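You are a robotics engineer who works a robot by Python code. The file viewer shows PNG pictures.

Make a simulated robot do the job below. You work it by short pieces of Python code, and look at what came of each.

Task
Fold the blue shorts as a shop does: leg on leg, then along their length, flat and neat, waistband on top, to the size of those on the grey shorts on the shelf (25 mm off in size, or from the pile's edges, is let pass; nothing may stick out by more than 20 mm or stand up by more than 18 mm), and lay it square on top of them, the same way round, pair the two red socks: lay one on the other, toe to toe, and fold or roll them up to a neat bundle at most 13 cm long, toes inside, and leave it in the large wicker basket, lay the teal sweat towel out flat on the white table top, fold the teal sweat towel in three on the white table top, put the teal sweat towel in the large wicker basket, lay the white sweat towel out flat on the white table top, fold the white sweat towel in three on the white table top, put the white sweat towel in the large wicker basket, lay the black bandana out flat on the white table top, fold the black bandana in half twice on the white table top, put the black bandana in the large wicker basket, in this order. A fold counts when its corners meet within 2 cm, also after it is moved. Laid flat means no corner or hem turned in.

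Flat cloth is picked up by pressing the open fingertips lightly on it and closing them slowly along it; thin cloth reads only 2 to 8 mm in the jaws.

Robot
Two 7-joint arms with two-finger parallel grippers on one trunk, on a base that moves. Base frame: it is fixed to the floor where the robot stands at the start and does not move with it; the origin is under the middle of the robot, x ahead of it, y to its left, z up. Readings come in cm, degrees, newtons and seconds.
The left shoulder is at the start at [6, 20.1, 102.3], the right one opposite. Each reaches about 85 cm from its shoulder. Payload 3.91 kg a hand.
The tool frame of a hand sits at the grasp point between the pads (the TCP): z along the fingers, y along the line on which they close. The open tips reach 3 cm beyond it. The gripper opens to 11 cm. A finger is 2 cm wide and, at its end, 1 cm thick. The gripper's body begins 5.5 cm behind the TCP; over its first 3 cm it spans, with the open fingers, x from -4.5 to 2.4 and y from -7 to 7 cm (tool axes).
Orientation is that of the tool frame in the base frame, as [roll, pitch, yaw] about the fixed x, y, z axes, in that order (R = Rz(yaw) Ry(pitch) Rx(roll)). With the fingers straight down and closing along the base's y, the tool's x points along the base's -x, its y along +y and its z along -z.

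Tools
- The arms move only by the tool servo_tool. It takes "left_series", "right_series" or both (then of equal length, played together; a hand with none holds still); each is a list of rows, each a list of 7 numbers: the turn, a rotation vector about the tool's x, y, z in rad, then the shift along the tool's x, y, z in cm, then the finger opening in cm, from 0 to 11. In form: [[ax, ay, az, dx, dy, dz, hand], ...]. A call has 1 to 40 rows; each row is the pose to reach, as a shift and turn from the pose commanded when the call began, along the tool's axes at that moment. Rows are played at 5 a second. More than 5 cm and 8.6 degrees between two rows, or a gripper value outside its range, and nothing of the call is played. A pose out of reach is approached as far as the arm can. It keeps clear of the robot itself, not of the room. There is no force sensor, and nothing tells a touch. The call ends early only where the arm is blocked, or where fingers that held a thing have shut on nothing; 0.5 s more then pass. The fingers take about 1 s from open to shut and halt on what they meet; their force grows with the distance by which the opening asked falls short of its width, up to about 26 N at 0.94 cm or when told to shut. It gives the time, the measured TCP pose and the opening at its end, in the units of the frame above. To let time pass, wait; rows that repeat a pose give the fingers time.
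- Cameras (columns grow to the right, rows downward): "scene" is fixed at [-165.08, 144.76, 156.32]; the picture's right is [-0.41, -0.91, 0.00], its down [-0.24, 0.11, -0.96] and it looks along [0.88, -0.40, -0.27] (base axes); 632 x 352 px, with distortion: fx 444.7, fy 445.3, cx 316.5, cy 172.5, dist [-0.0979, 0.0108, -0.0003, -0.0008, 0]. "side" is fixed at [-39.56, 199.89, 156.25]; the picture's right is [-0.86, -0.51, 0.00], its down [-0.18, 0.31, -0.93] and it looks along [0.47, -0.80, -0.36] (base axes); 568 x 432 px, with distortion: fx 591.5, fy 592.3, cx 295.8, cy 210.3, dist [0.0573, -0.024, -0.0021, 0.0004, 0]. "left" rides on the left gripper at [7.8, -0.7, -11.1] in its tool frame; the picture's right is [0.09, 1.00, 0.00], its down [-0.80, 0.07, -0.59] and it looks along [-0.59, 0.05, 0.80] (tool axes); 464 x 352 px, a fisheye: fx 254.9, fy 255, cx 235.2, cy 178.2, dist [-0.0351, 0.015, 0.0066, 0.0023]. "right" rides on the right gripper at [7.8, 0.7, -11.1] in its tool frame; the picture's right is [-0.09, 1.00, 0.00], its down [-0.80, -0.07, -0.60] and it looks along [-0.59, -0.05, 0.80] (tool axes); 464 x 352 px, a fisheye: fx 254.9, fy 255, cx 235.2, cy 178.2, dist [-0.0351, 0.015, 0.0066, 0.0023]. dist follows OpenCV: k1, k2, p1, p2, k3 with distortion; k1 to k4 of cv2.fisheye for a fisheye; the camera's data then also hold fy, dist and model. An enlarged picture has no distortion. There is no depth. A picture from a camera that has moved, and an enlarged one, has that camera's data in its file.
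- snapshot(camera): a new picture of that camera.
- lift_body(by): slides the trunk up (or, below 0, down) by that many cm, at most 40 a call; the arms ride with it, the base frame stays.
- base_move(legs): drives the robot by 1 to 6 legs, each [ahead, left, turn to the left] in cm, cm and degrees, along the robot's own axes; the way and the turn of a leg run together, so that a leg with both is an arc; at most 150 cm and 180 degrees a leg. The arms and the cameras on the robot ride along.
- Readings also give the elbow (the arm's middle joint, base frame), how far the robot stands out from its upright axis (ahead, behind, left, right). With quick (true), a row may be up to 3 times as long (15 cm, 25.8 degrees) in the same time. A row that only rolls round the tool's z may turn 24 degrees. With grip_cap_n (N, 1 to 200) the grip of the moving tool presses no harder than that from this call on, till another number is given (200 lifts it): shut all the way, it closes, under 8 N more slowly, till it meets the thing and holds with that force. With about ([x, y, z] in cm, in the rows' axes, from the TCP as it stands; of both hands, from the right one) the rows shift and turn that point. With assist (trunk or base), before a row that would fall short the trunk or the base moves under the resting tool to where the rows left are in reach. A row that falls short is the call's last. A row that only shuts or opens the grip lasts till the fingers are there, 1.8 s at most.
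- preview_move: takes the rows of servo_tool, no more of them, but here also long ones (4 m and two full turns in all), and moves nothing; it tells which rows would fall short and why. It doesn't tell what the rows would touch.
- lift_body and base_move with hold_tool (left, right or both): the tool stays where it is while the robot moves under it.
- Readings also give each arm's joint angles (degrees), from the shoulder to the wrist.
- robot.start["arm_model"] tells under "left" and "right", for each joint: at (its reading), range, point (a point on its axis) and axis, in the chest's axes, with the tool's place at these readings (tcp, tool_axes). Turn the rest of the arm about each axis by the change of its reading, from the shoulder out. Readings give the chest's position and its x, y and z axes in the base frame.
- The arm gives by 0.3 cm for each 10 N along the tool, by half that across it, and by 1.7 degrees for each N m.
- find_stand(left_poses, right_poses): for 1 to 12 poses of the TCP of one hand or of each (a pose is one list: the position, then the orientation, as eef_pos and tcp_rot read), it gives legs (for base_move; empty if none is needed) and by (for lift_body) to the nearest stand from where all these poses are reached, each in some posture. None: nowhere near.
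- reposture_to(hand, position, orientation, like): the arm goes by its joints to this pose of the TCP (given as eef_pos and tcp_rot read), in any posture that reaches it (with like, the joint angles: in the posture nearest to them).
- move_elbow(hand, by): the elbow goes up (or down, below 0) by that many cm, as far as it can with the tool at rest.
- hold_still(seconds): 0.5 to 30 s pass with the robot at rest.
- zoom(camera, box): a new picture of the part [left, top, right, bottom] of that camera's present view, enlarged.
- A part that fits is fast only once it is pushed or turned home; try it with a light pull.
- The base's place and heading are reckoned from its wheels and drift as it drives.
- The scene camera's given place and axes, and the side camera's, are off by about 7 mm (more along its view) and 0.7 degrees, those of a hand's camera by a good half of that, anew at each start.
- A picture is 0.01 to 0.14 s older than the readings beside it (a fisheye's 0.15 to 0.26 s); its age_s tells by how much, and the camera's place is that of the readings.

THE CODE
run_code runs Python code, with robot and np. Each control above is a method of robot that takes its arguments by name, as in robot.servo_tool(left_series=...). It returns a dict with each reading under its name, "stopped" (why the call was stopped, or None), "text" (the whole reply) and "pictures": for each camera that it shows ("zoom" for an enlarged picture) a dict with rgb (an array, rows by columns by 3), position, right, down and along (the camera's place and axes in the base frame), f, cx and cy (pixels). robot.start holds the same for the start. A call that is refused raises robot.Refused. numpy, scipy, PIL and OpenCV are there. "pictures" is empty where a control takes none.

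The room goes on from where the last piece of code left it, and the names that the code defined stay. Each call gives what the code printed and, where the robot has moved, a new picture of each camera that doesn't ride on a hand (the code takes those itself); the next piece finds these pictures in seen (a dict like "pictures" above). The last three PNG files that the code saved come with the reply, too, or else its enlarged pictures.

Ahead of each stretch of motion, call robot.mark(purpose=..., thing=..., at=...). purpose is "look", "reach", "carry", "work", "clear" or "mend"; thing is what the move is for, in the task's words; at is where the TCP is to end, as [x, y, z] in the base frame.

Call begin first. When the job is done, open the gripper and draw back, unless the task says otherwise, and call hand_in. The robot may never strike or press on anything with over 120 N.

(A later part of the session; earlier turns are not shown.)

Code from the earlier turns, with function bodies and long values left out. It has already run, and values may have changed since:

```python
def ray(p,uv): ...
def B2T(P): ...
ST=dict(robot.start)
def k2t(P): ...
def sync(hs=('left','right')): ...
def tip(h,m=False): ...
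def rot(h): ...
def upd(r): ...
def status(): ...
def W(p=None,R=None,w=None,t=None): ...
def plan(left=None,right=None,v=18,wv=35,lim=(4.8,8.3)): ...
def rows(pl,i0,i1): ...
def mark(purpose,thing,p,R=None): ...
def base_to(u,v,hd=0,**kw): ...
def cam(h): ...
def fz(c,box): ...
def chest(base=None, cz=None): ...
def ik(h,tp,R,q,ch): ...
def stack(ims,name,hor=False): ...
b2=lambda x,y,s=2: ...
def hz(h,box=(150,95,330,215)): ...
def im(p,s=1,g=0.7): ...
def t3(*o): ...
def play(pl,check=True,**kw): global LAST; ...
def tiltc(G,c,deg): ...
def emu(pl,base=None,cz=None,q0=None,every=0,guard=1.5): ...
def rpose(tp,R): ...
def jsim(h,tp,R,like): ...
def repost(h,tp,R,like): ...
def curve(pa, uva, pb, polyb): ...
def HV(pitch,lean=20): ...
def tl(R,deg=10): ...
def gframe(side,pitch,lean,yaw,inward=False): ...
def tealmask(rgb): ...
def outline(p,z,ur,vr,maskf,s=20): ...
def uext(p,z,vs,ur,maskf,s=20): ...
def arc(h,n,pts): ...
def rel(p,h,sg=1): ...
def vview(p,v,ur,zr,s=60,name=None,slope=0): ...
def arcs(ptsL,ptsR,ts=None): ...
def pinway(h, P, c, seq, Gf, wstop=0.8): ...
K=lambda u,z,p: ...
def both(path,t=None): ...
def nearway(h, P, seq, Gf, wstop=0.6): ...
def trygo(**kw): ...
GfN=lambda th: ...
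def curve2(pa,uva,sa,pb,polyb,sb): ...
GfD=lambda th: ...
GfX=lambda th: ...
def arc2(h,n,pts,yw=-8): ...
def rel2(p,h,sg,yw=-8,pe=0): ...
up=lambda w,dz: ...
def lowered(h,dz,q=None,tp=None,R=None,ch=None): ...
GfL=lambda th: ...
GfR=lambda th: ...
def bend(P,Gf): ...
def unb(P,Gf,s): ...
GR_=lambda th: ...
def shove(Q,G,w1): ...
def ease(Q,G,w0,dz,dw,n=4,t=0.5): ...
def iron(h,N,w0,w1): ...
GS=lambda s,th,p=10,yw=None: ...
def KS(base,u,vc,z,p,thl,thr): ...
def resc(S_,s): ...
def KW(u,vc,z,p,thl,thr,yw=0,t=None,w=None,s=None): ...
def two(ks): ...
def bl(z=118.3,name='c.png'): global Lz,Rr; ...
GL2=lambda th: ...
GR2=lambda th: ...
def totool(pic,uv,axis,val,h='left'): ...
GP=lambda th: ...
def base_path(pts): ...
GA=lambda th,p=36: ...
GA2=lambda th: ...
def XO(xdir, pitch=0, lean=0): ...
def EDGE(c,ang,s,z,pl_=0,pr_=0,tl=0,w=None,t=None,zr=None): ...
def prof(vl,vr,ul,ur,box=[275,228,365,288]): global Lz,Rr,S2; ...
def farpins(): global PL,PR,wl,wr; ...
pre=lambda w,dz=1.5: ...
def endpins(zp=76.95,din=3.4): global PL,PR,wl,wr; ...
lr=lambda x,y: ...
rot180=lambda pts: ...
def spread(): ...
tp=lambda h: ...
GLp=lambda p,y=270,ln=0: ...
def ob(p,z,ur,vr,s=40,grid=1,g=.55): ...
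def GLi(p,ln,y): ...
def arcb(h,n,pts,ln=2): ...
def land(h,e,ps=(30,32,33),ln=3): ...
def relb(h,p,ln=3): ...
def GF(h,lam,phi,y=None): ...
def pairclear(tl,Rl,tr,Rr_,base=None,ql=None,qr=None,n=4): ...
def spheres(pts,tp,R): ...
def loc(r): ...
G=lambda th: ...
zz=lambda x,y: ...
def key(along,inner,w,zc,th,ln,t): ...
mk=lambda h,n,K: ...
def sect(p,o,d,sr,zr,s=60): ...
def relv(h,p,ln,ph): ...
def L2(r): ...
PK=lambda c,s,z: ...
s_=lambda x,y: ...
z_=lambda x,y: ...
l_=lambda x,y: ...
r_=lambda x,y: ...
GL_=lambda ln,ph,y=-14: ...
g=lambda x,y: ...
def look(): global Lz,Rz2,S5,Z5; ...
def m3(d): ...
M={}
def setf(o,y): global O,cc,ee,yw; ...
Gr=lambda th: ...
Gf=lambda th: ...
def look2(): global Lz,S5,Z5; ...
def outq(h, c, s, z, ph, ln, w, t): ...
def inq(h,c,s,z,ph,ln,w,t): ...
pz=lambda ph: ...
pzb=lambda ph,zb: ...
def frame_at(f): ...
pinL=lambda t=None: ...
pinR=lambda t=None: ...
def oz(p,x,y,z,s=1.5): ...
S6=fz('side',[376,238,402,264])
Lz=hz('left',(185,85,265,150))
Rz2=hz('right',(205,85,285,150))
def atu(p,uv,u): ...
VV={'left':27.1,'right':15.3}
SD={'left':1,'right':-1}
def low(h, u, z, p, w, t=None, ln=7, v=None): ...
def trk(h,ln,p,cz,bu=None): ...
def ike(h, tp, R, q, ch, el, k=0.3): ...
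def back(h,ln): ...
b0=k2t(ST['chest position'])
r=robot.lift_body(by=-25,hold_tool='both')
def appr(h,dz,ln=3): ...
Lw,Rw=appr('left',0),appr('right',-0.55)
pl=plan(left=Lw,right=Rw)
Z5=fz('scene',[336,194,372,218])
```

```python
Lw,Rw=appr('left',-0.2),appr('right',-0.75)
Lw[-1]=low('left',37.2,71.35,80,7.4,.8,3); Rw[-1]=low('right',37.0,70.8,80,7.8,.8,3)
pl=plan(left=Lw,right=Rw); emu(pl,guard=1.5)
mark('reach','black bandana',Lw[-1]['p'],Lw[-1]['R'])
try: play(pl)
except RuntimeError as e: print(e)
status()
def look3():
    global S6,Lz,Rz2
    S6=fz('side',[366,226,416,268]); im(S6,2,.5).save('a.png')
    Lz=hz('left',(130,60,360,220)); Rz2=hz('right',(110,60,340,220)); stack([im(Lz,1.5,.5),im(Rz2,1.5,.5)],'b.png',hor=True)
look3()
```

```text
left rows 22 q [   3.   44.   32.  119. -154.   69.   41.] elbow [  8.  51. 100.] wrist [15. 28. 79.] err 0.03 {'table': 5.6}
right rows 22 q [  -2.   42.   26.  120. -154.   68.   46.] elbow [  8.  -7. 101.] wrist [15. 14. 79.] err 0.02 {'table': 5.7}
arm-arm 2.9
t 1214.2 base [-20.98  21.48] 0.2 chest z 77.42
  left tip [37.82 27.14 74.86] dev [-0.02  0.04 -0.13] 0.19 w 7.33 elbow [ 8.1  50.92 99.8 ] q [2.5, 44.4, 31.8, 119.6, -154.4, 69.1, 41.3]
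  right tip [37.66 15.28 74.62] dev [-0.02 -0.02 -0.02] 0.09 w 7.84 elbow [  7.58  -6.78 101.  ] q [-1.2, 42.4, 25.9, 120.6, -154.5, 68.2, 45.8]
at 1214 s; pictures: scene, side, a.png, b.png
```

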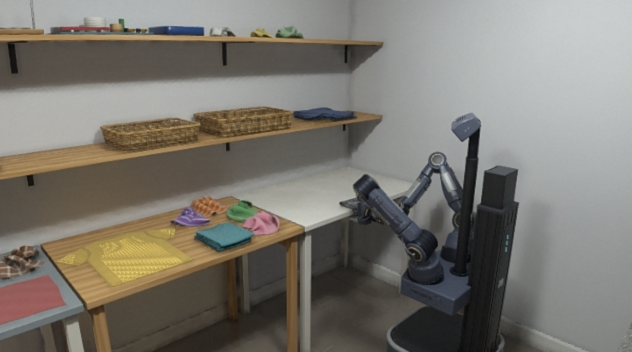

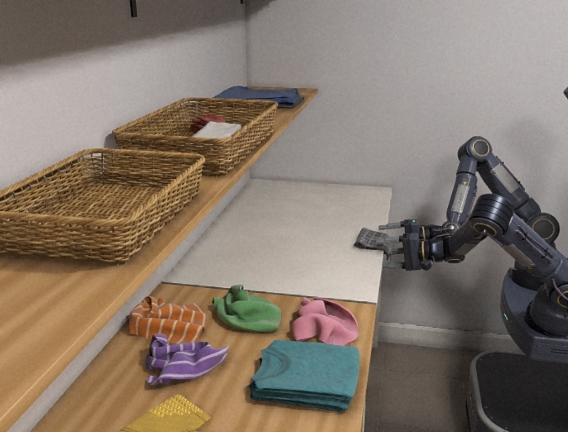

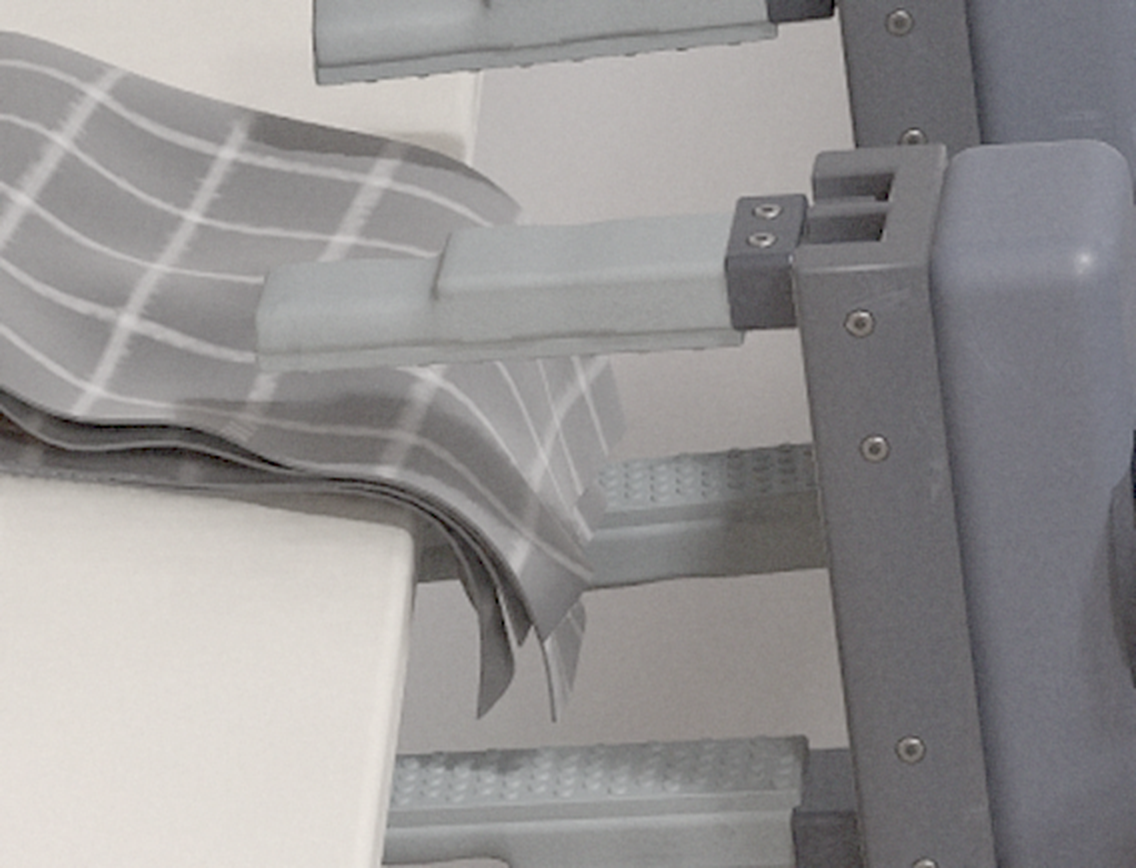

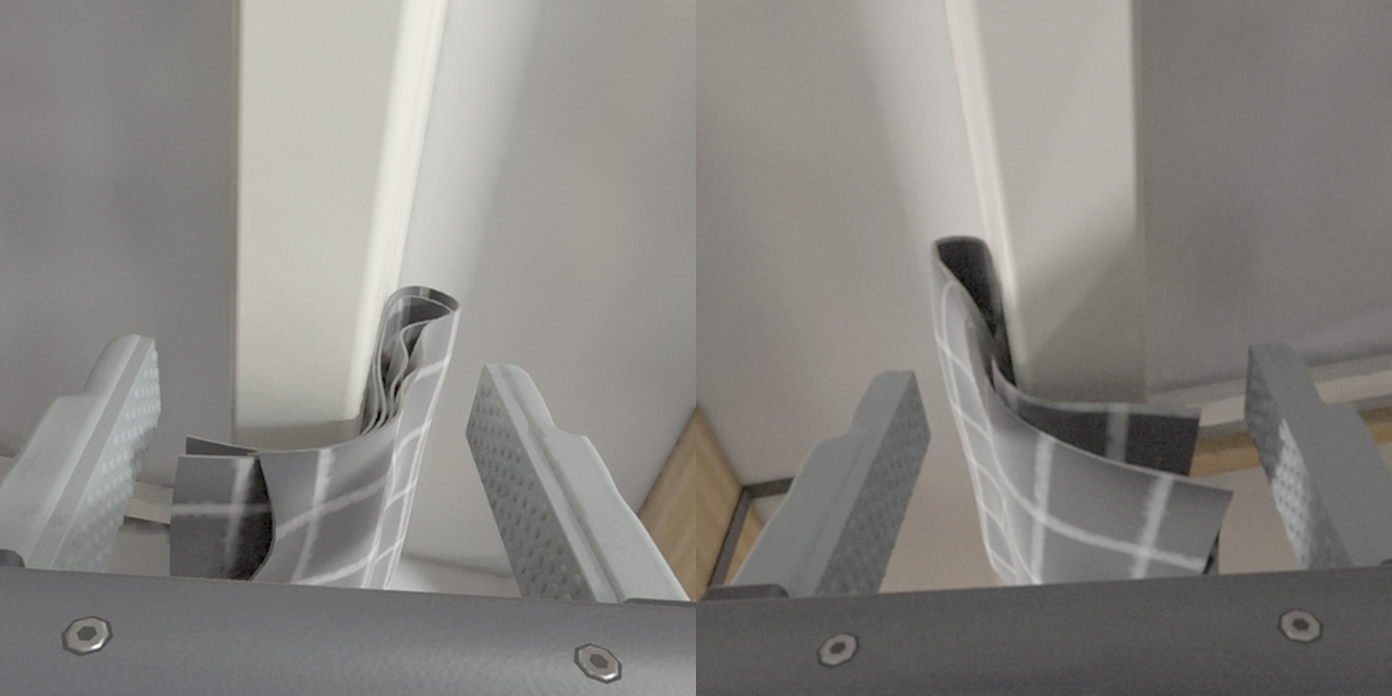

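```python
Lp=[(37.25,71.9,6.9),(37.15,72.25,6.6),(36.3,72.52,6.3),(35.4,73.05,5.8),(34.7,73.9,5.0)]
Rp=[(37.35,71.3,7.4),(37.0,72.25,6.6),(36.15,72.55,6.3),(35.35,73.1,5.8),(34.7,73.9,5.0)]
Lw=[low('left',u,z,80,w,.55,3) for u,z,w in Lp]; Rw=[low('right',u,z,80,w,.55,3) for u,z,w in Rp]
pl=plan(left=Lw,right=Rw); emu(pl,guard=1.5)
mark('reach','black bandana',Lw[-1]['p'],Lw[-1]['R'])
try: play(pl)
except RuntimeError as e: print(e)
status(); look3()
```

```text
left rows 16 q [   2.   41.   34.  124. -151.   71.   42.] elbow [  7.  51. 101.] wrist [12. 28. 80.] err 0.0 {'table': 5.6}
right rows 16 q [  -2.   38.   28.  125. -151.   69.   45.] elbow [  6.  -7. 103.] wrist [12. 14. 80.] err 0.0 {'table': 5.4}
arm-arm 2.9
t 1217.8 base [-20.98  21.48] 0.2 chest z 77.42
  left tip [35.11 27.09 76.31] dev [-0.02 -0.01 -0.05] 0.32 w 5.03 elbow [  6.53  51.03 101.3 ] q [1.6, 40.7, 33.5, 124.4, -151.4, 71.2, 41.8]
  right tip [35.14 15.27 76.28] dev [ 0.01 -0.03 -0.08] 0.31 w 5.14 elbow [  5.67  -6.96 102.7 ] q [-2.4, 38.1, 27.4, 124.9, -150.7, 69.1, 45.3]
at 1218 s; pictures: scene, side, a.png, b.png
```

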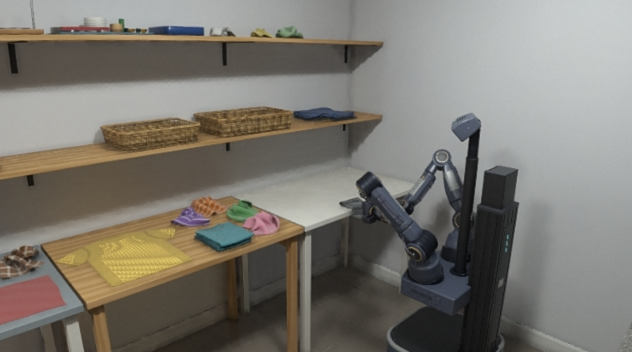

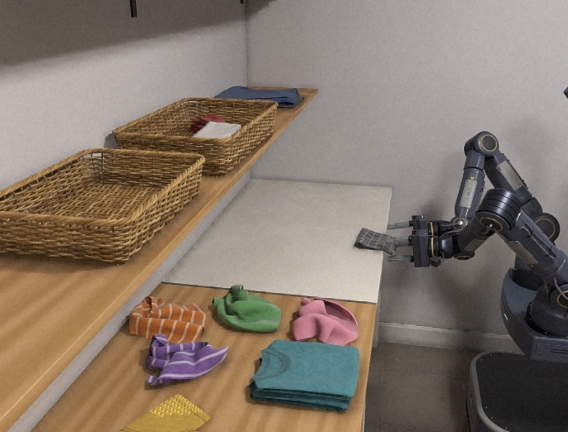

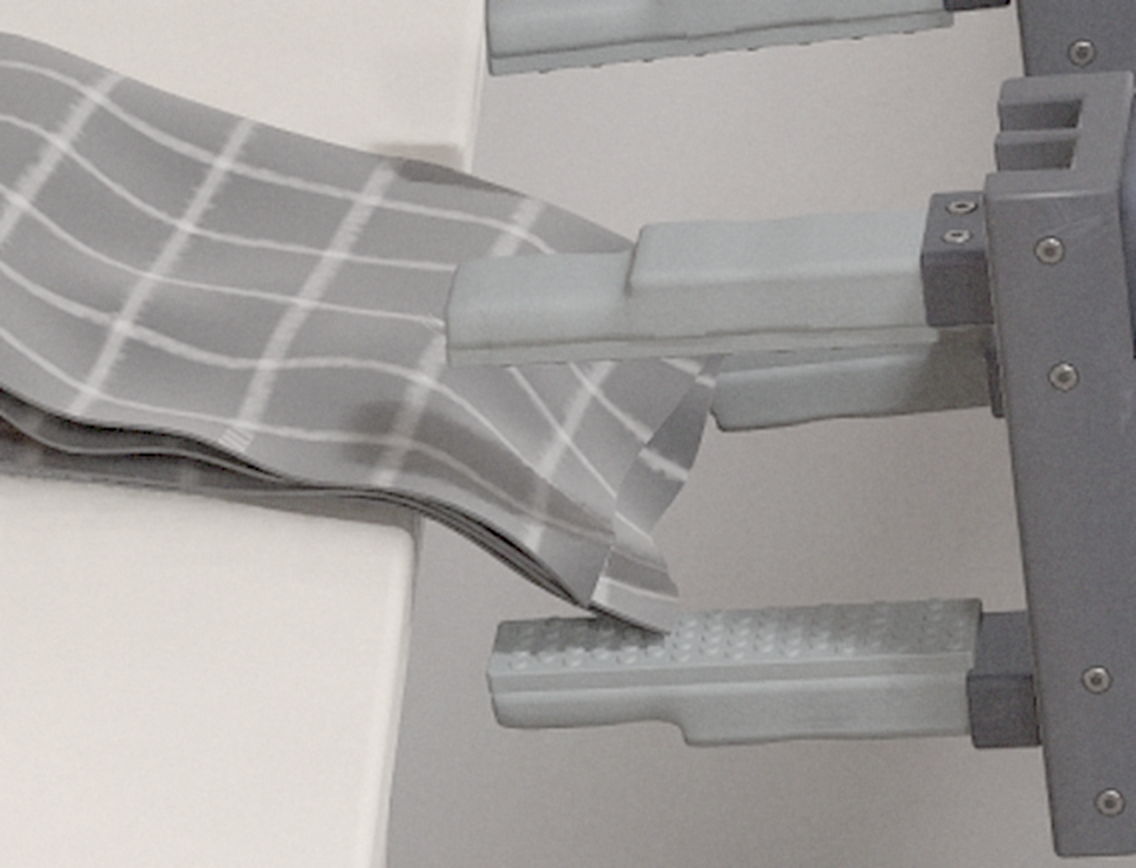

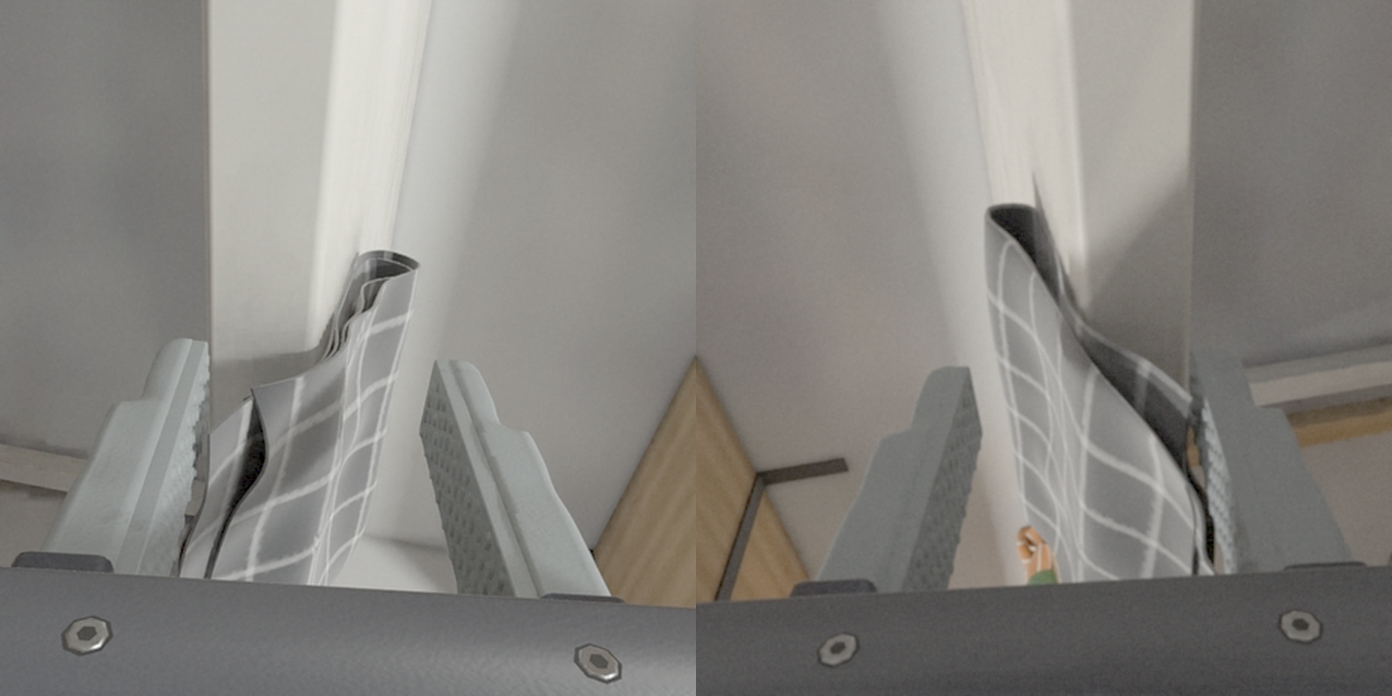

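```python
Pp_=[(34.45,74.9,4.0),(34.5,75.85,3.0),(35.15,76.05,2.2)]
Lw=[low('left',u,z,80,w,.65,3) for u,z,w in Pp_]; Rw=[low('right',u-0.1*(i==2),z,80,w,.65,3) for i,(u,z,w) in enumerate(Pp_)]
pl=plan(left=Lw,right=Rw); emu(pl,guard=1.5)
try: play(pl)
except RuntimeError as e: print(e)
status(); look3()
```

```text
left rows 12 q [   2.   40.   34.  124. -150.   70.   41.] elbow [  6.  51. 102.] wrist [12. 28. 81.] err 0.03 {}
right rows 12 q [  -3.   37.   28.  124. -150.   68.   45.] elbow [  5.  -7. 103.] wrist [12. 14. 81.] err 0.03 {}
arm-arm 2.9
t 1220.9 base [-20.98  21.48] 0.2 chest z 77.44
  left tip [35.32 27.09 77.03] dev [-0.02 -0.01 -0.1 ] 0.35 w 2.11 elbow [  6.1   51.31 101.6 ] q [2.2, 39.9, 34.8, 123.8, -150.1, 70.1, 40.0]
  right tip [35.21 15.32 77.1 ] dev [-0.04  0.02 -0.03] 0.35 w 2.26 elbow [  5.08  -7.04 103.2 ] q [-2.6, 36.9, 27.7, 124.6, -149.7, 68.1, 44.5]
at 1221 s; pictures: scene, side, a.png, b.png
```

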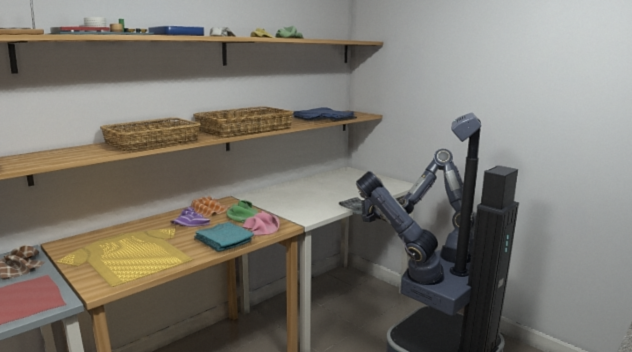

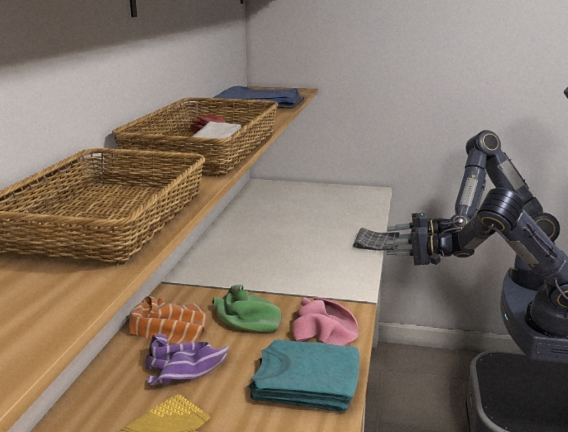

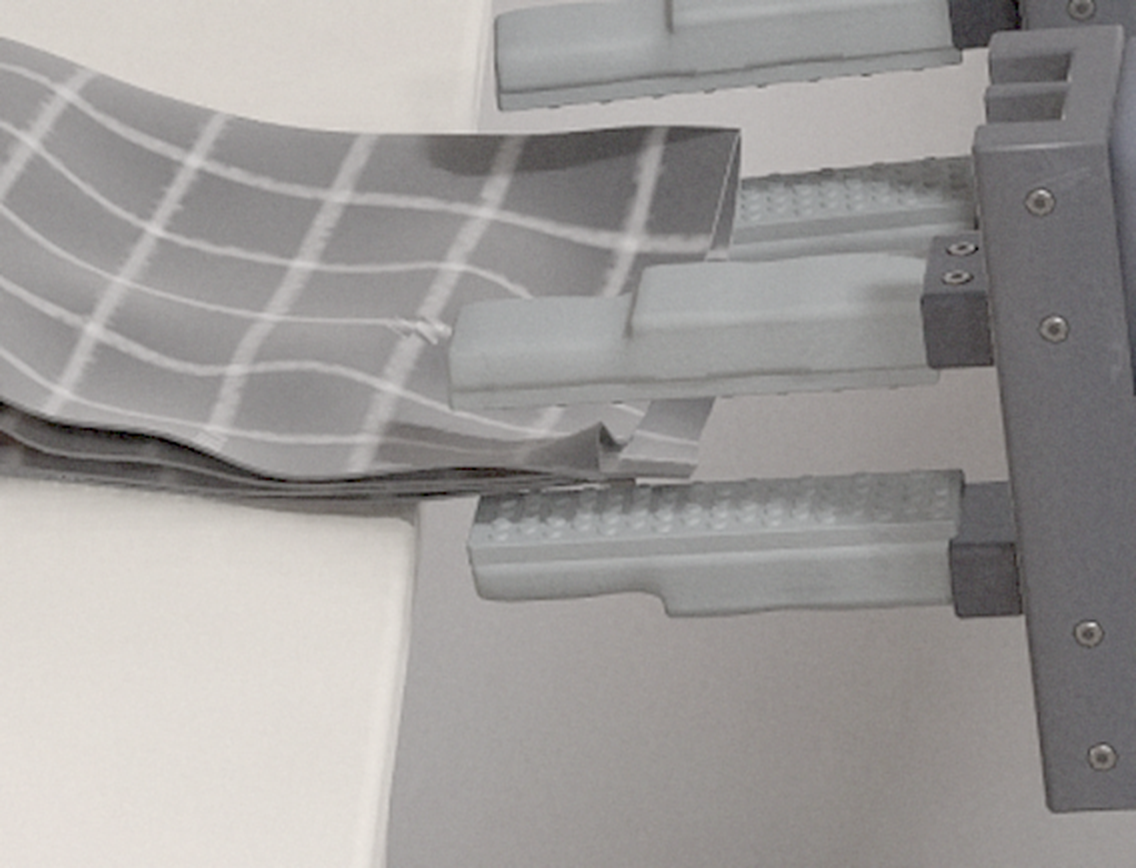

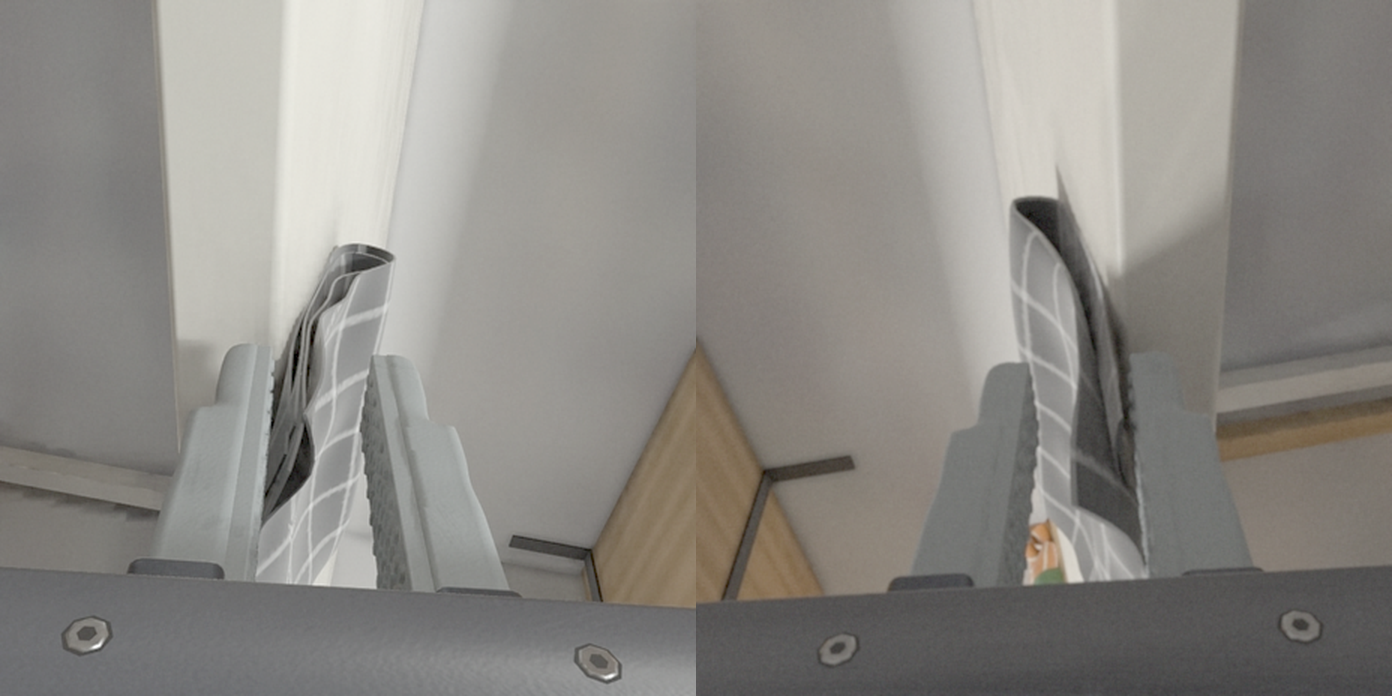

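```python
S6=fz('side',[382,238,404,255]); Z5=fz('scene',[340,196,364,212]); stack([im(S6,2,.5),im(Z5,2,.6)],'a.png')
Lz=hz('left',(195,125,275,205)); Rz2=hz('right',(195,125,275,205)); stack([im(Lz,1.5,.5),im(Rz2,1.5,.5)],'b.png',hor=True)
```

```text
at 1221 s; pictures: a.png, b.png
```

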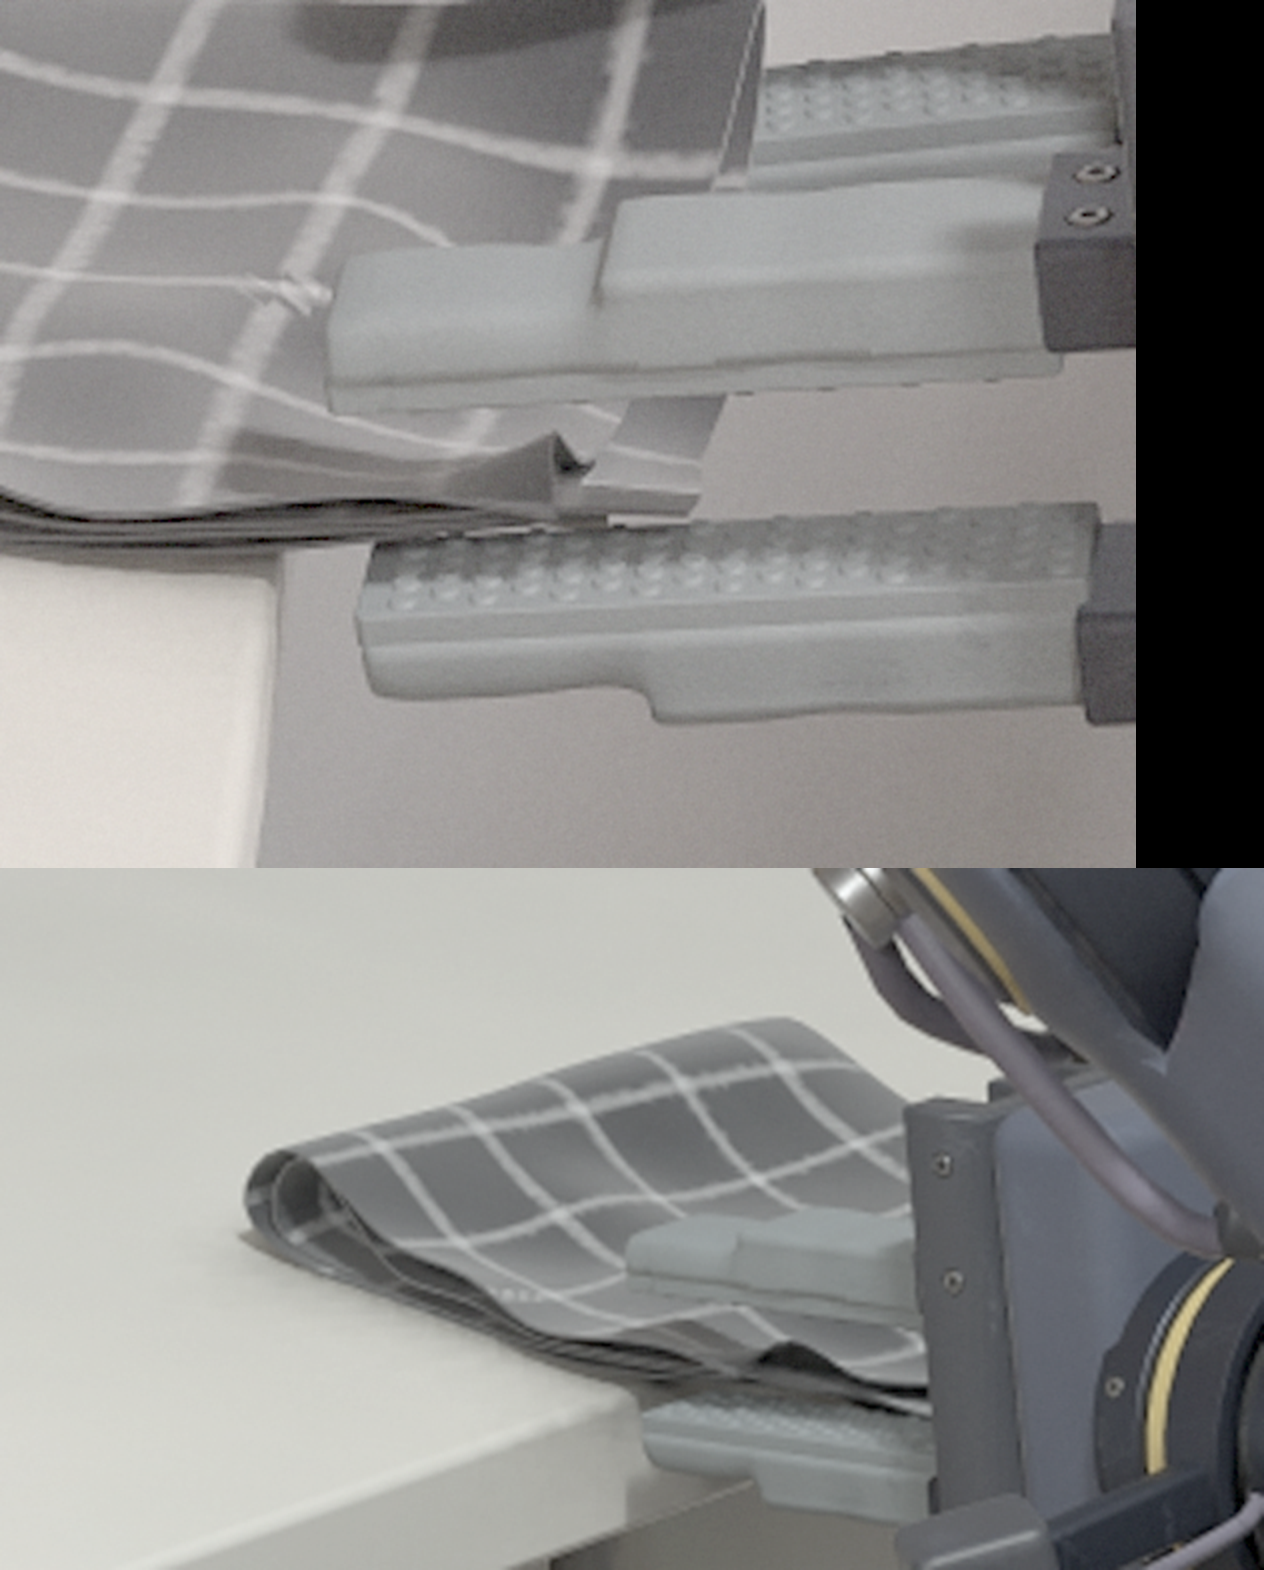

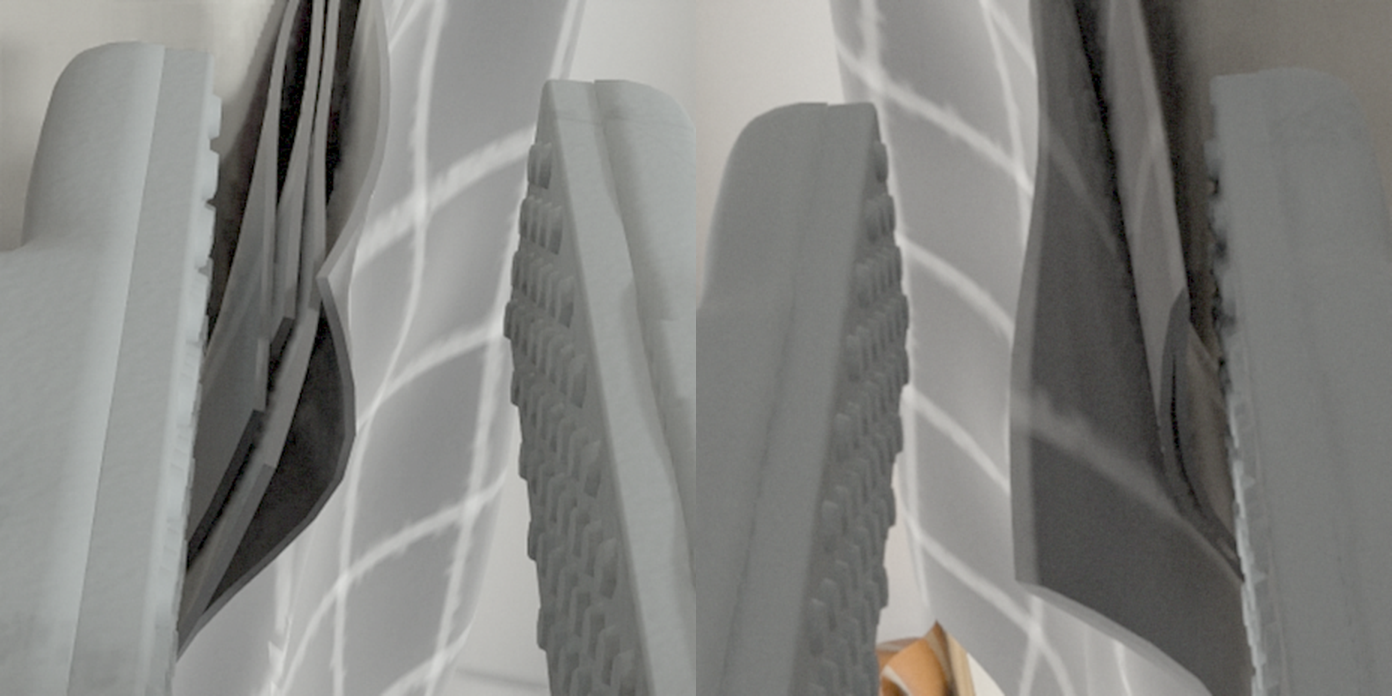

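```python
for k,a,b in [('A',(607,528),(258,410)),('B',(555,517),(287,320)),('C',(689,516),(272,467)),('D',(550,503),(322,272))]:
    M[k],e=t3((S6,b2(*a)),(Lz,b2(*b,1.5))); print(k,M[k],e)
for a,b in ['AB','CD','AC','AD','BC','BD']: print(a,b,round(np.linalg.norm(M[a]-M[b]),2),end='; ')
S7=fz('side',[366,226,416,268])
print('\ntip',t3((S7,b2(740,128)),(Rz2,b2(1018-696,580,1.5))))
for v in (14.0,14.5,15.0):
    d=ray(Rz2,np.array([b2(1185-696,290,1.5)]))[0]; P0=B2T(Rz2['position']); d=B2T(Rz2['position']+d)-P0; print('base far',P0+d*(v-P0[1])/d[1])
```

```text
A [32.75 27.02 76.74] [0.16, 0.16]
B [33.29 27.31 76.86] [0.08, 0.08]
C [31.93 27.26 77.02] [0.13, 0.13]
D [33.35 27.64 77.1 ] [0.02, 0.02]
A B 0.63; C D 1.48; A C 0.9; A D 0.94; B C 1.37; B D 0.41; 
tip (array([31.61, 15.76, 77.94]), [0.03, 0.03])
base far [31.95 14.   76.74]
base far [32.65 14.5  76.6 ]
base far [33.35 15.   76.46]
at 1221 s; pictures: 2015_zoom.png
```

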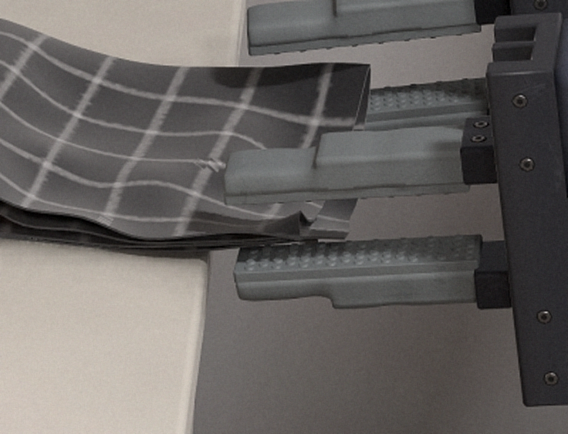

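```python
Lw=[low('left',35.15,76.1,80,1.2,.5,3,27.0),low('left',35.15,76.1,80,0,.7,3,26.95)]
Rw=[low('right',35.05,76.1,80,1.2,.5,3,15.65),low('right',35.05,76.1,80,0,.7,3,15.7)]
pl=plan(left=Lw,right=Rw); emu(pl,guard=1.5)
try: play(pl)
except RuntimeError as e: print(e)
status(); look3()
```

```text
left rows 8 q [   2.   41.   34.  124. -151.   72.   41.] elbow [  7.  51. 101.] wrist [12. 28. 80.] err 0.04 {}
right rows 8 q [  -3.   39.   27.  124. -150.   70.   45.] elbow [  6.  -7. 103.] wrist [12. 14. 80.] err 0.04 {}
arm-arm 2.3
t 1223.6 base [-20.98  21.48] 0.2 chest z 77.44
  left tip [35.18 26.97 76.26] dev [0.   0.02 0.02] 0.21 w 0.32 elbow [  6.75  51.04 101.  ] q [2.0, 41.4, 34.3, 124.1, -151.4, 71.7, 41.0]
  right tip [35.05 15.71 76.25] dev [-0.02  0.01  0.01] 0.12 w 0.31 elbow [  5.91  -6.63 102.6 ] q [-3.1, 38.8, 27.5, 124.7, -150.5, 70.1, 45.6]
at 1224 s; pictures: scene, side, a.png, b.png
```

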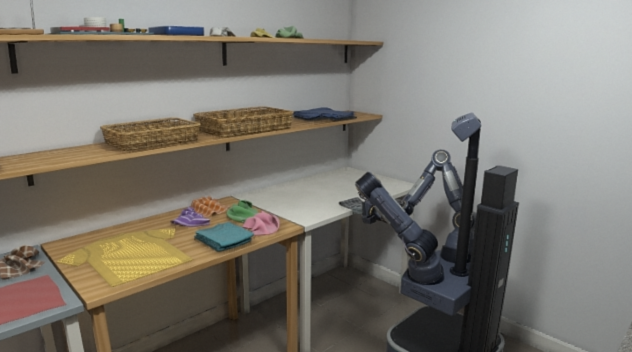

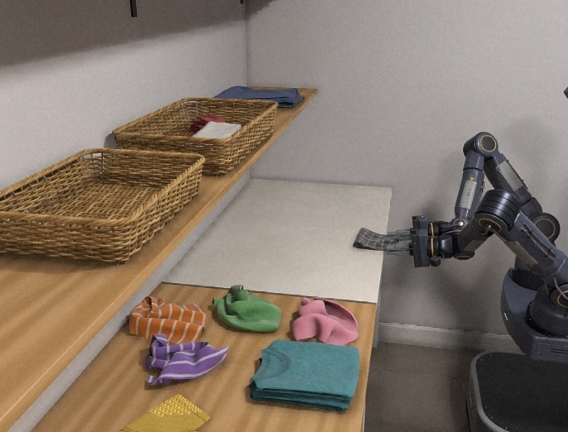

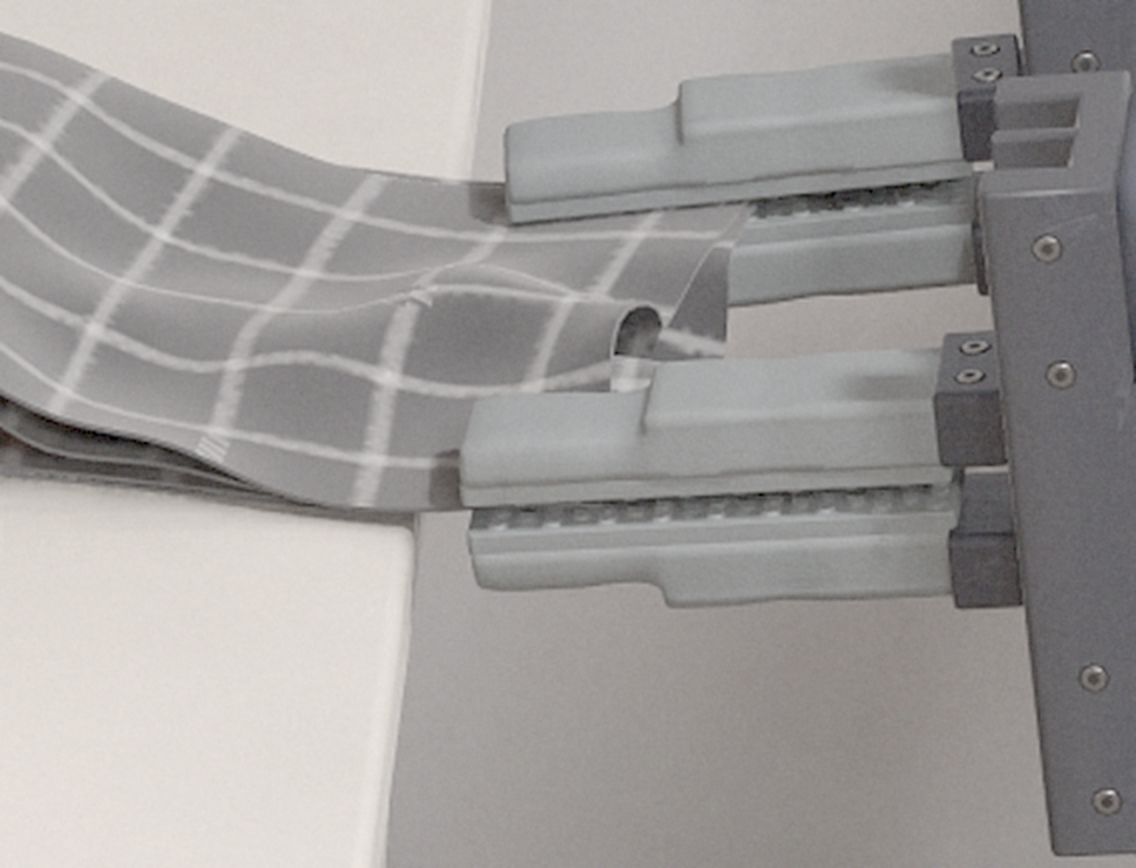

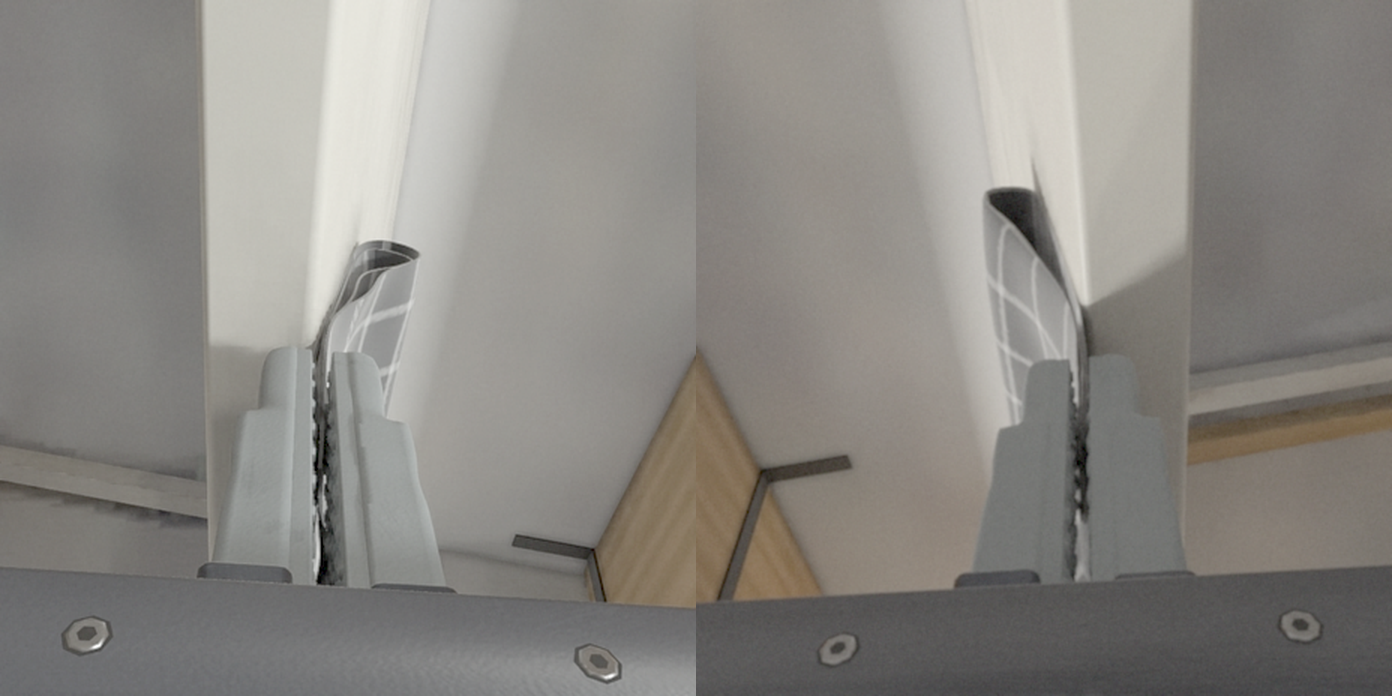

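```python
def GW(u,vc,z,p,t=None,w=None,sp_=11.8,ln=3):
    return W([u,vc+sp_/2,z],gframe(1,p,ln,0),w,t),W([u,vc-sp_/2,z],gframe(-1,p,ln,0),w,t)
ks=[GW(35.4,21.33,77.6,77,.6,sp_=11.45),GW(37.0,21.33,81.5,66,.8,sp_=11.7),GW(38.5,21.33,87,54,.9),GW(36.5,21.33,94,50,.8),GW(31,21.33,101,50,.9)]
pl=plan(**two(ks)); emu(pl,guard=1.5)
mark('carry','black bandana',ks[-1][0]['p'],ks[-1][0]['R'])
try: play(pl)
except RuntimeError as e: print(e)
status()
im(fz('side',[350,140,450,216]),2,.55).save('a.png'); im(fz('scene',[335,150,385,190]),2,.6).save('b.png')
```

```text
left rows 22 q [ -4.  16.  50.  80. -62.  70. -39.] elbow [ -6.  52. 108.] wrist [ 13.  28. 116.] err 0.04 {}
right rows 22 q [-10.  15.  41.  81. -59.  68. -39.] elbow [ -7.  -9. 109.] wrist [ 13.  14. 116.] err 0.05 {}
arm-arm 2.4
t 1228.4 base [-20.98  21.48] 0.2 chest z 77.43
  left tip [ 30.99  27.22 100.92] dev [-0.01 -0.01 -0.08] 0.3 w 0.31 elbow [ -5.87  51.94 108.1 ] q [-4.3, 16.6, 50.0, 80.2, -61.8, 70.7, -38.2]
  right tip [ 31.02  15.47 100.9 ] dev [ 0.02  0.04 -0.1 ] 0.17 w 0.31 elbow [ -7.04  -8.62 108.7 ] q [-10.1, 14.1, 40.4, 80.9, -58.1, 67.9, -39.7]
at 1228 s; pictures: scene, side, a.png, b.png
```

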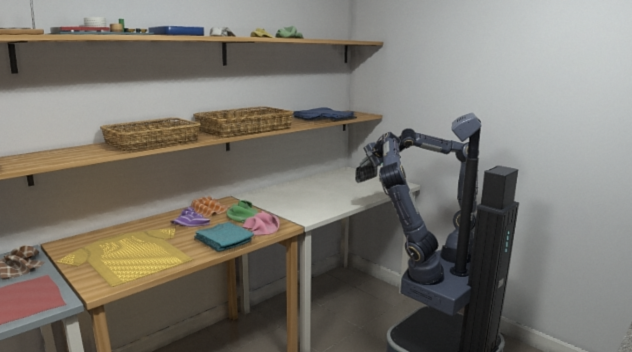

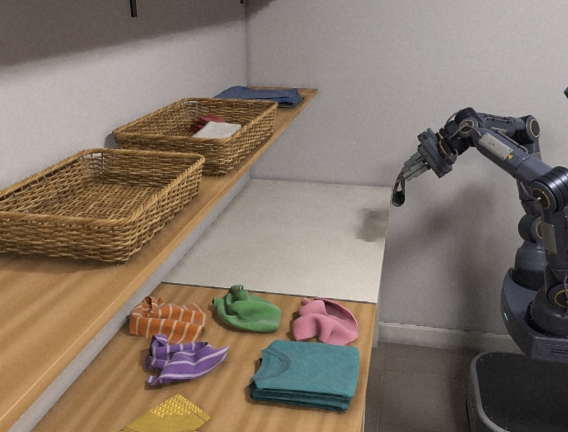

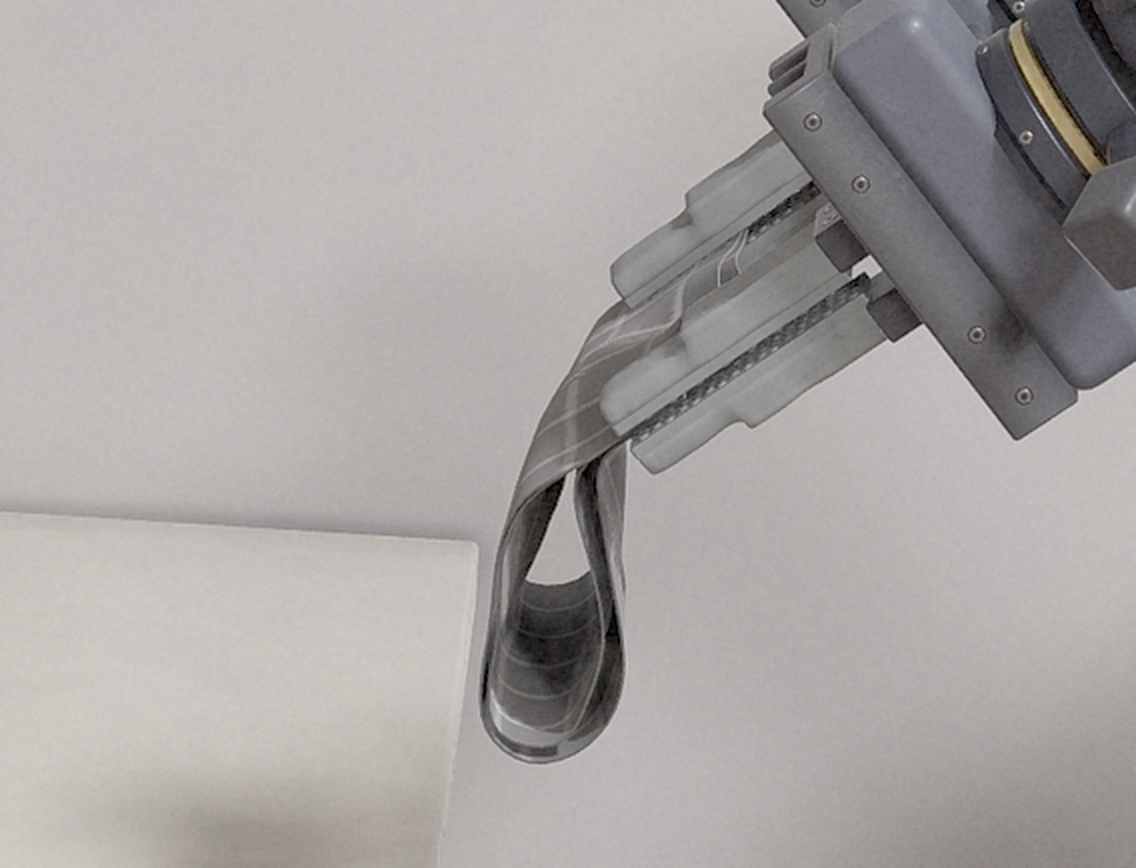

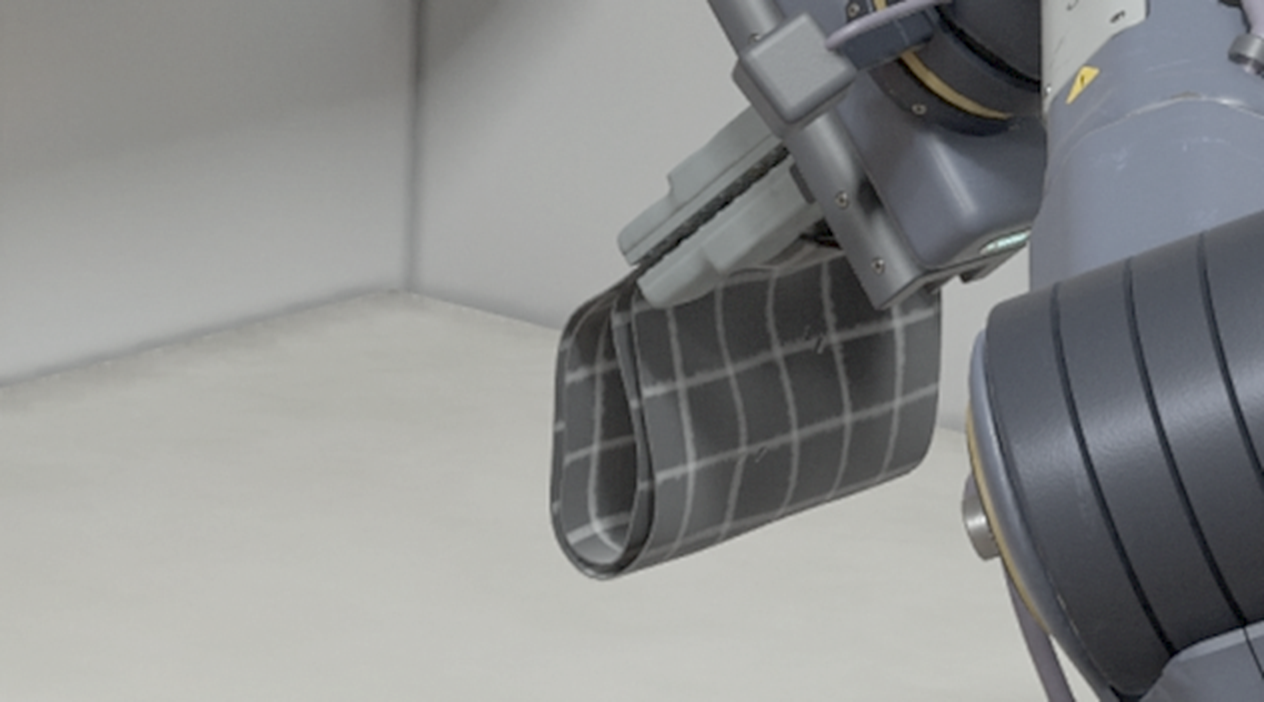

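```python
mark('carry','black bandana',[60.2,69,137.8],rot('left'))
r=robot.lift_body(by=36.9); upd(r); sync(); print(r['stopped'])
r=base_to(8.0,63.0,0); print(r['stopped']); status()
Lf,Rf=cam('left'),cam('right'); stack([im(Lf,1.5,.8),im(Rf,1.5,.8)],'b.png',hor=True)
S6=fz('side',[170,20,350,160]); im(S6,2,.75).save('a.png')
```

```text
None
None
t 1236.5 base [ 7.01 61.93] 0.4 chest z 114.29
  left tip [ 59.31  68.1  137.89] dev [0. 0. 0.] 0.0 w 0.31 elbow [ 22.64  93.06 144.9 ] q [-3.6, 16.9, 51.2, 80.2, -62.4, 71.1, -37.9]
  right tip [ 59.29  56.38 137.94] dev [0. 0. 0.] 0.0 w 0.31 elbow [ 21.49  32.27 145.5 ] q [-8.4, 14.4, 43.0, 80.8, -58.9, 68.6, -39.4]
at 1237 s; pictures: scene, side, b.png, a.png
```

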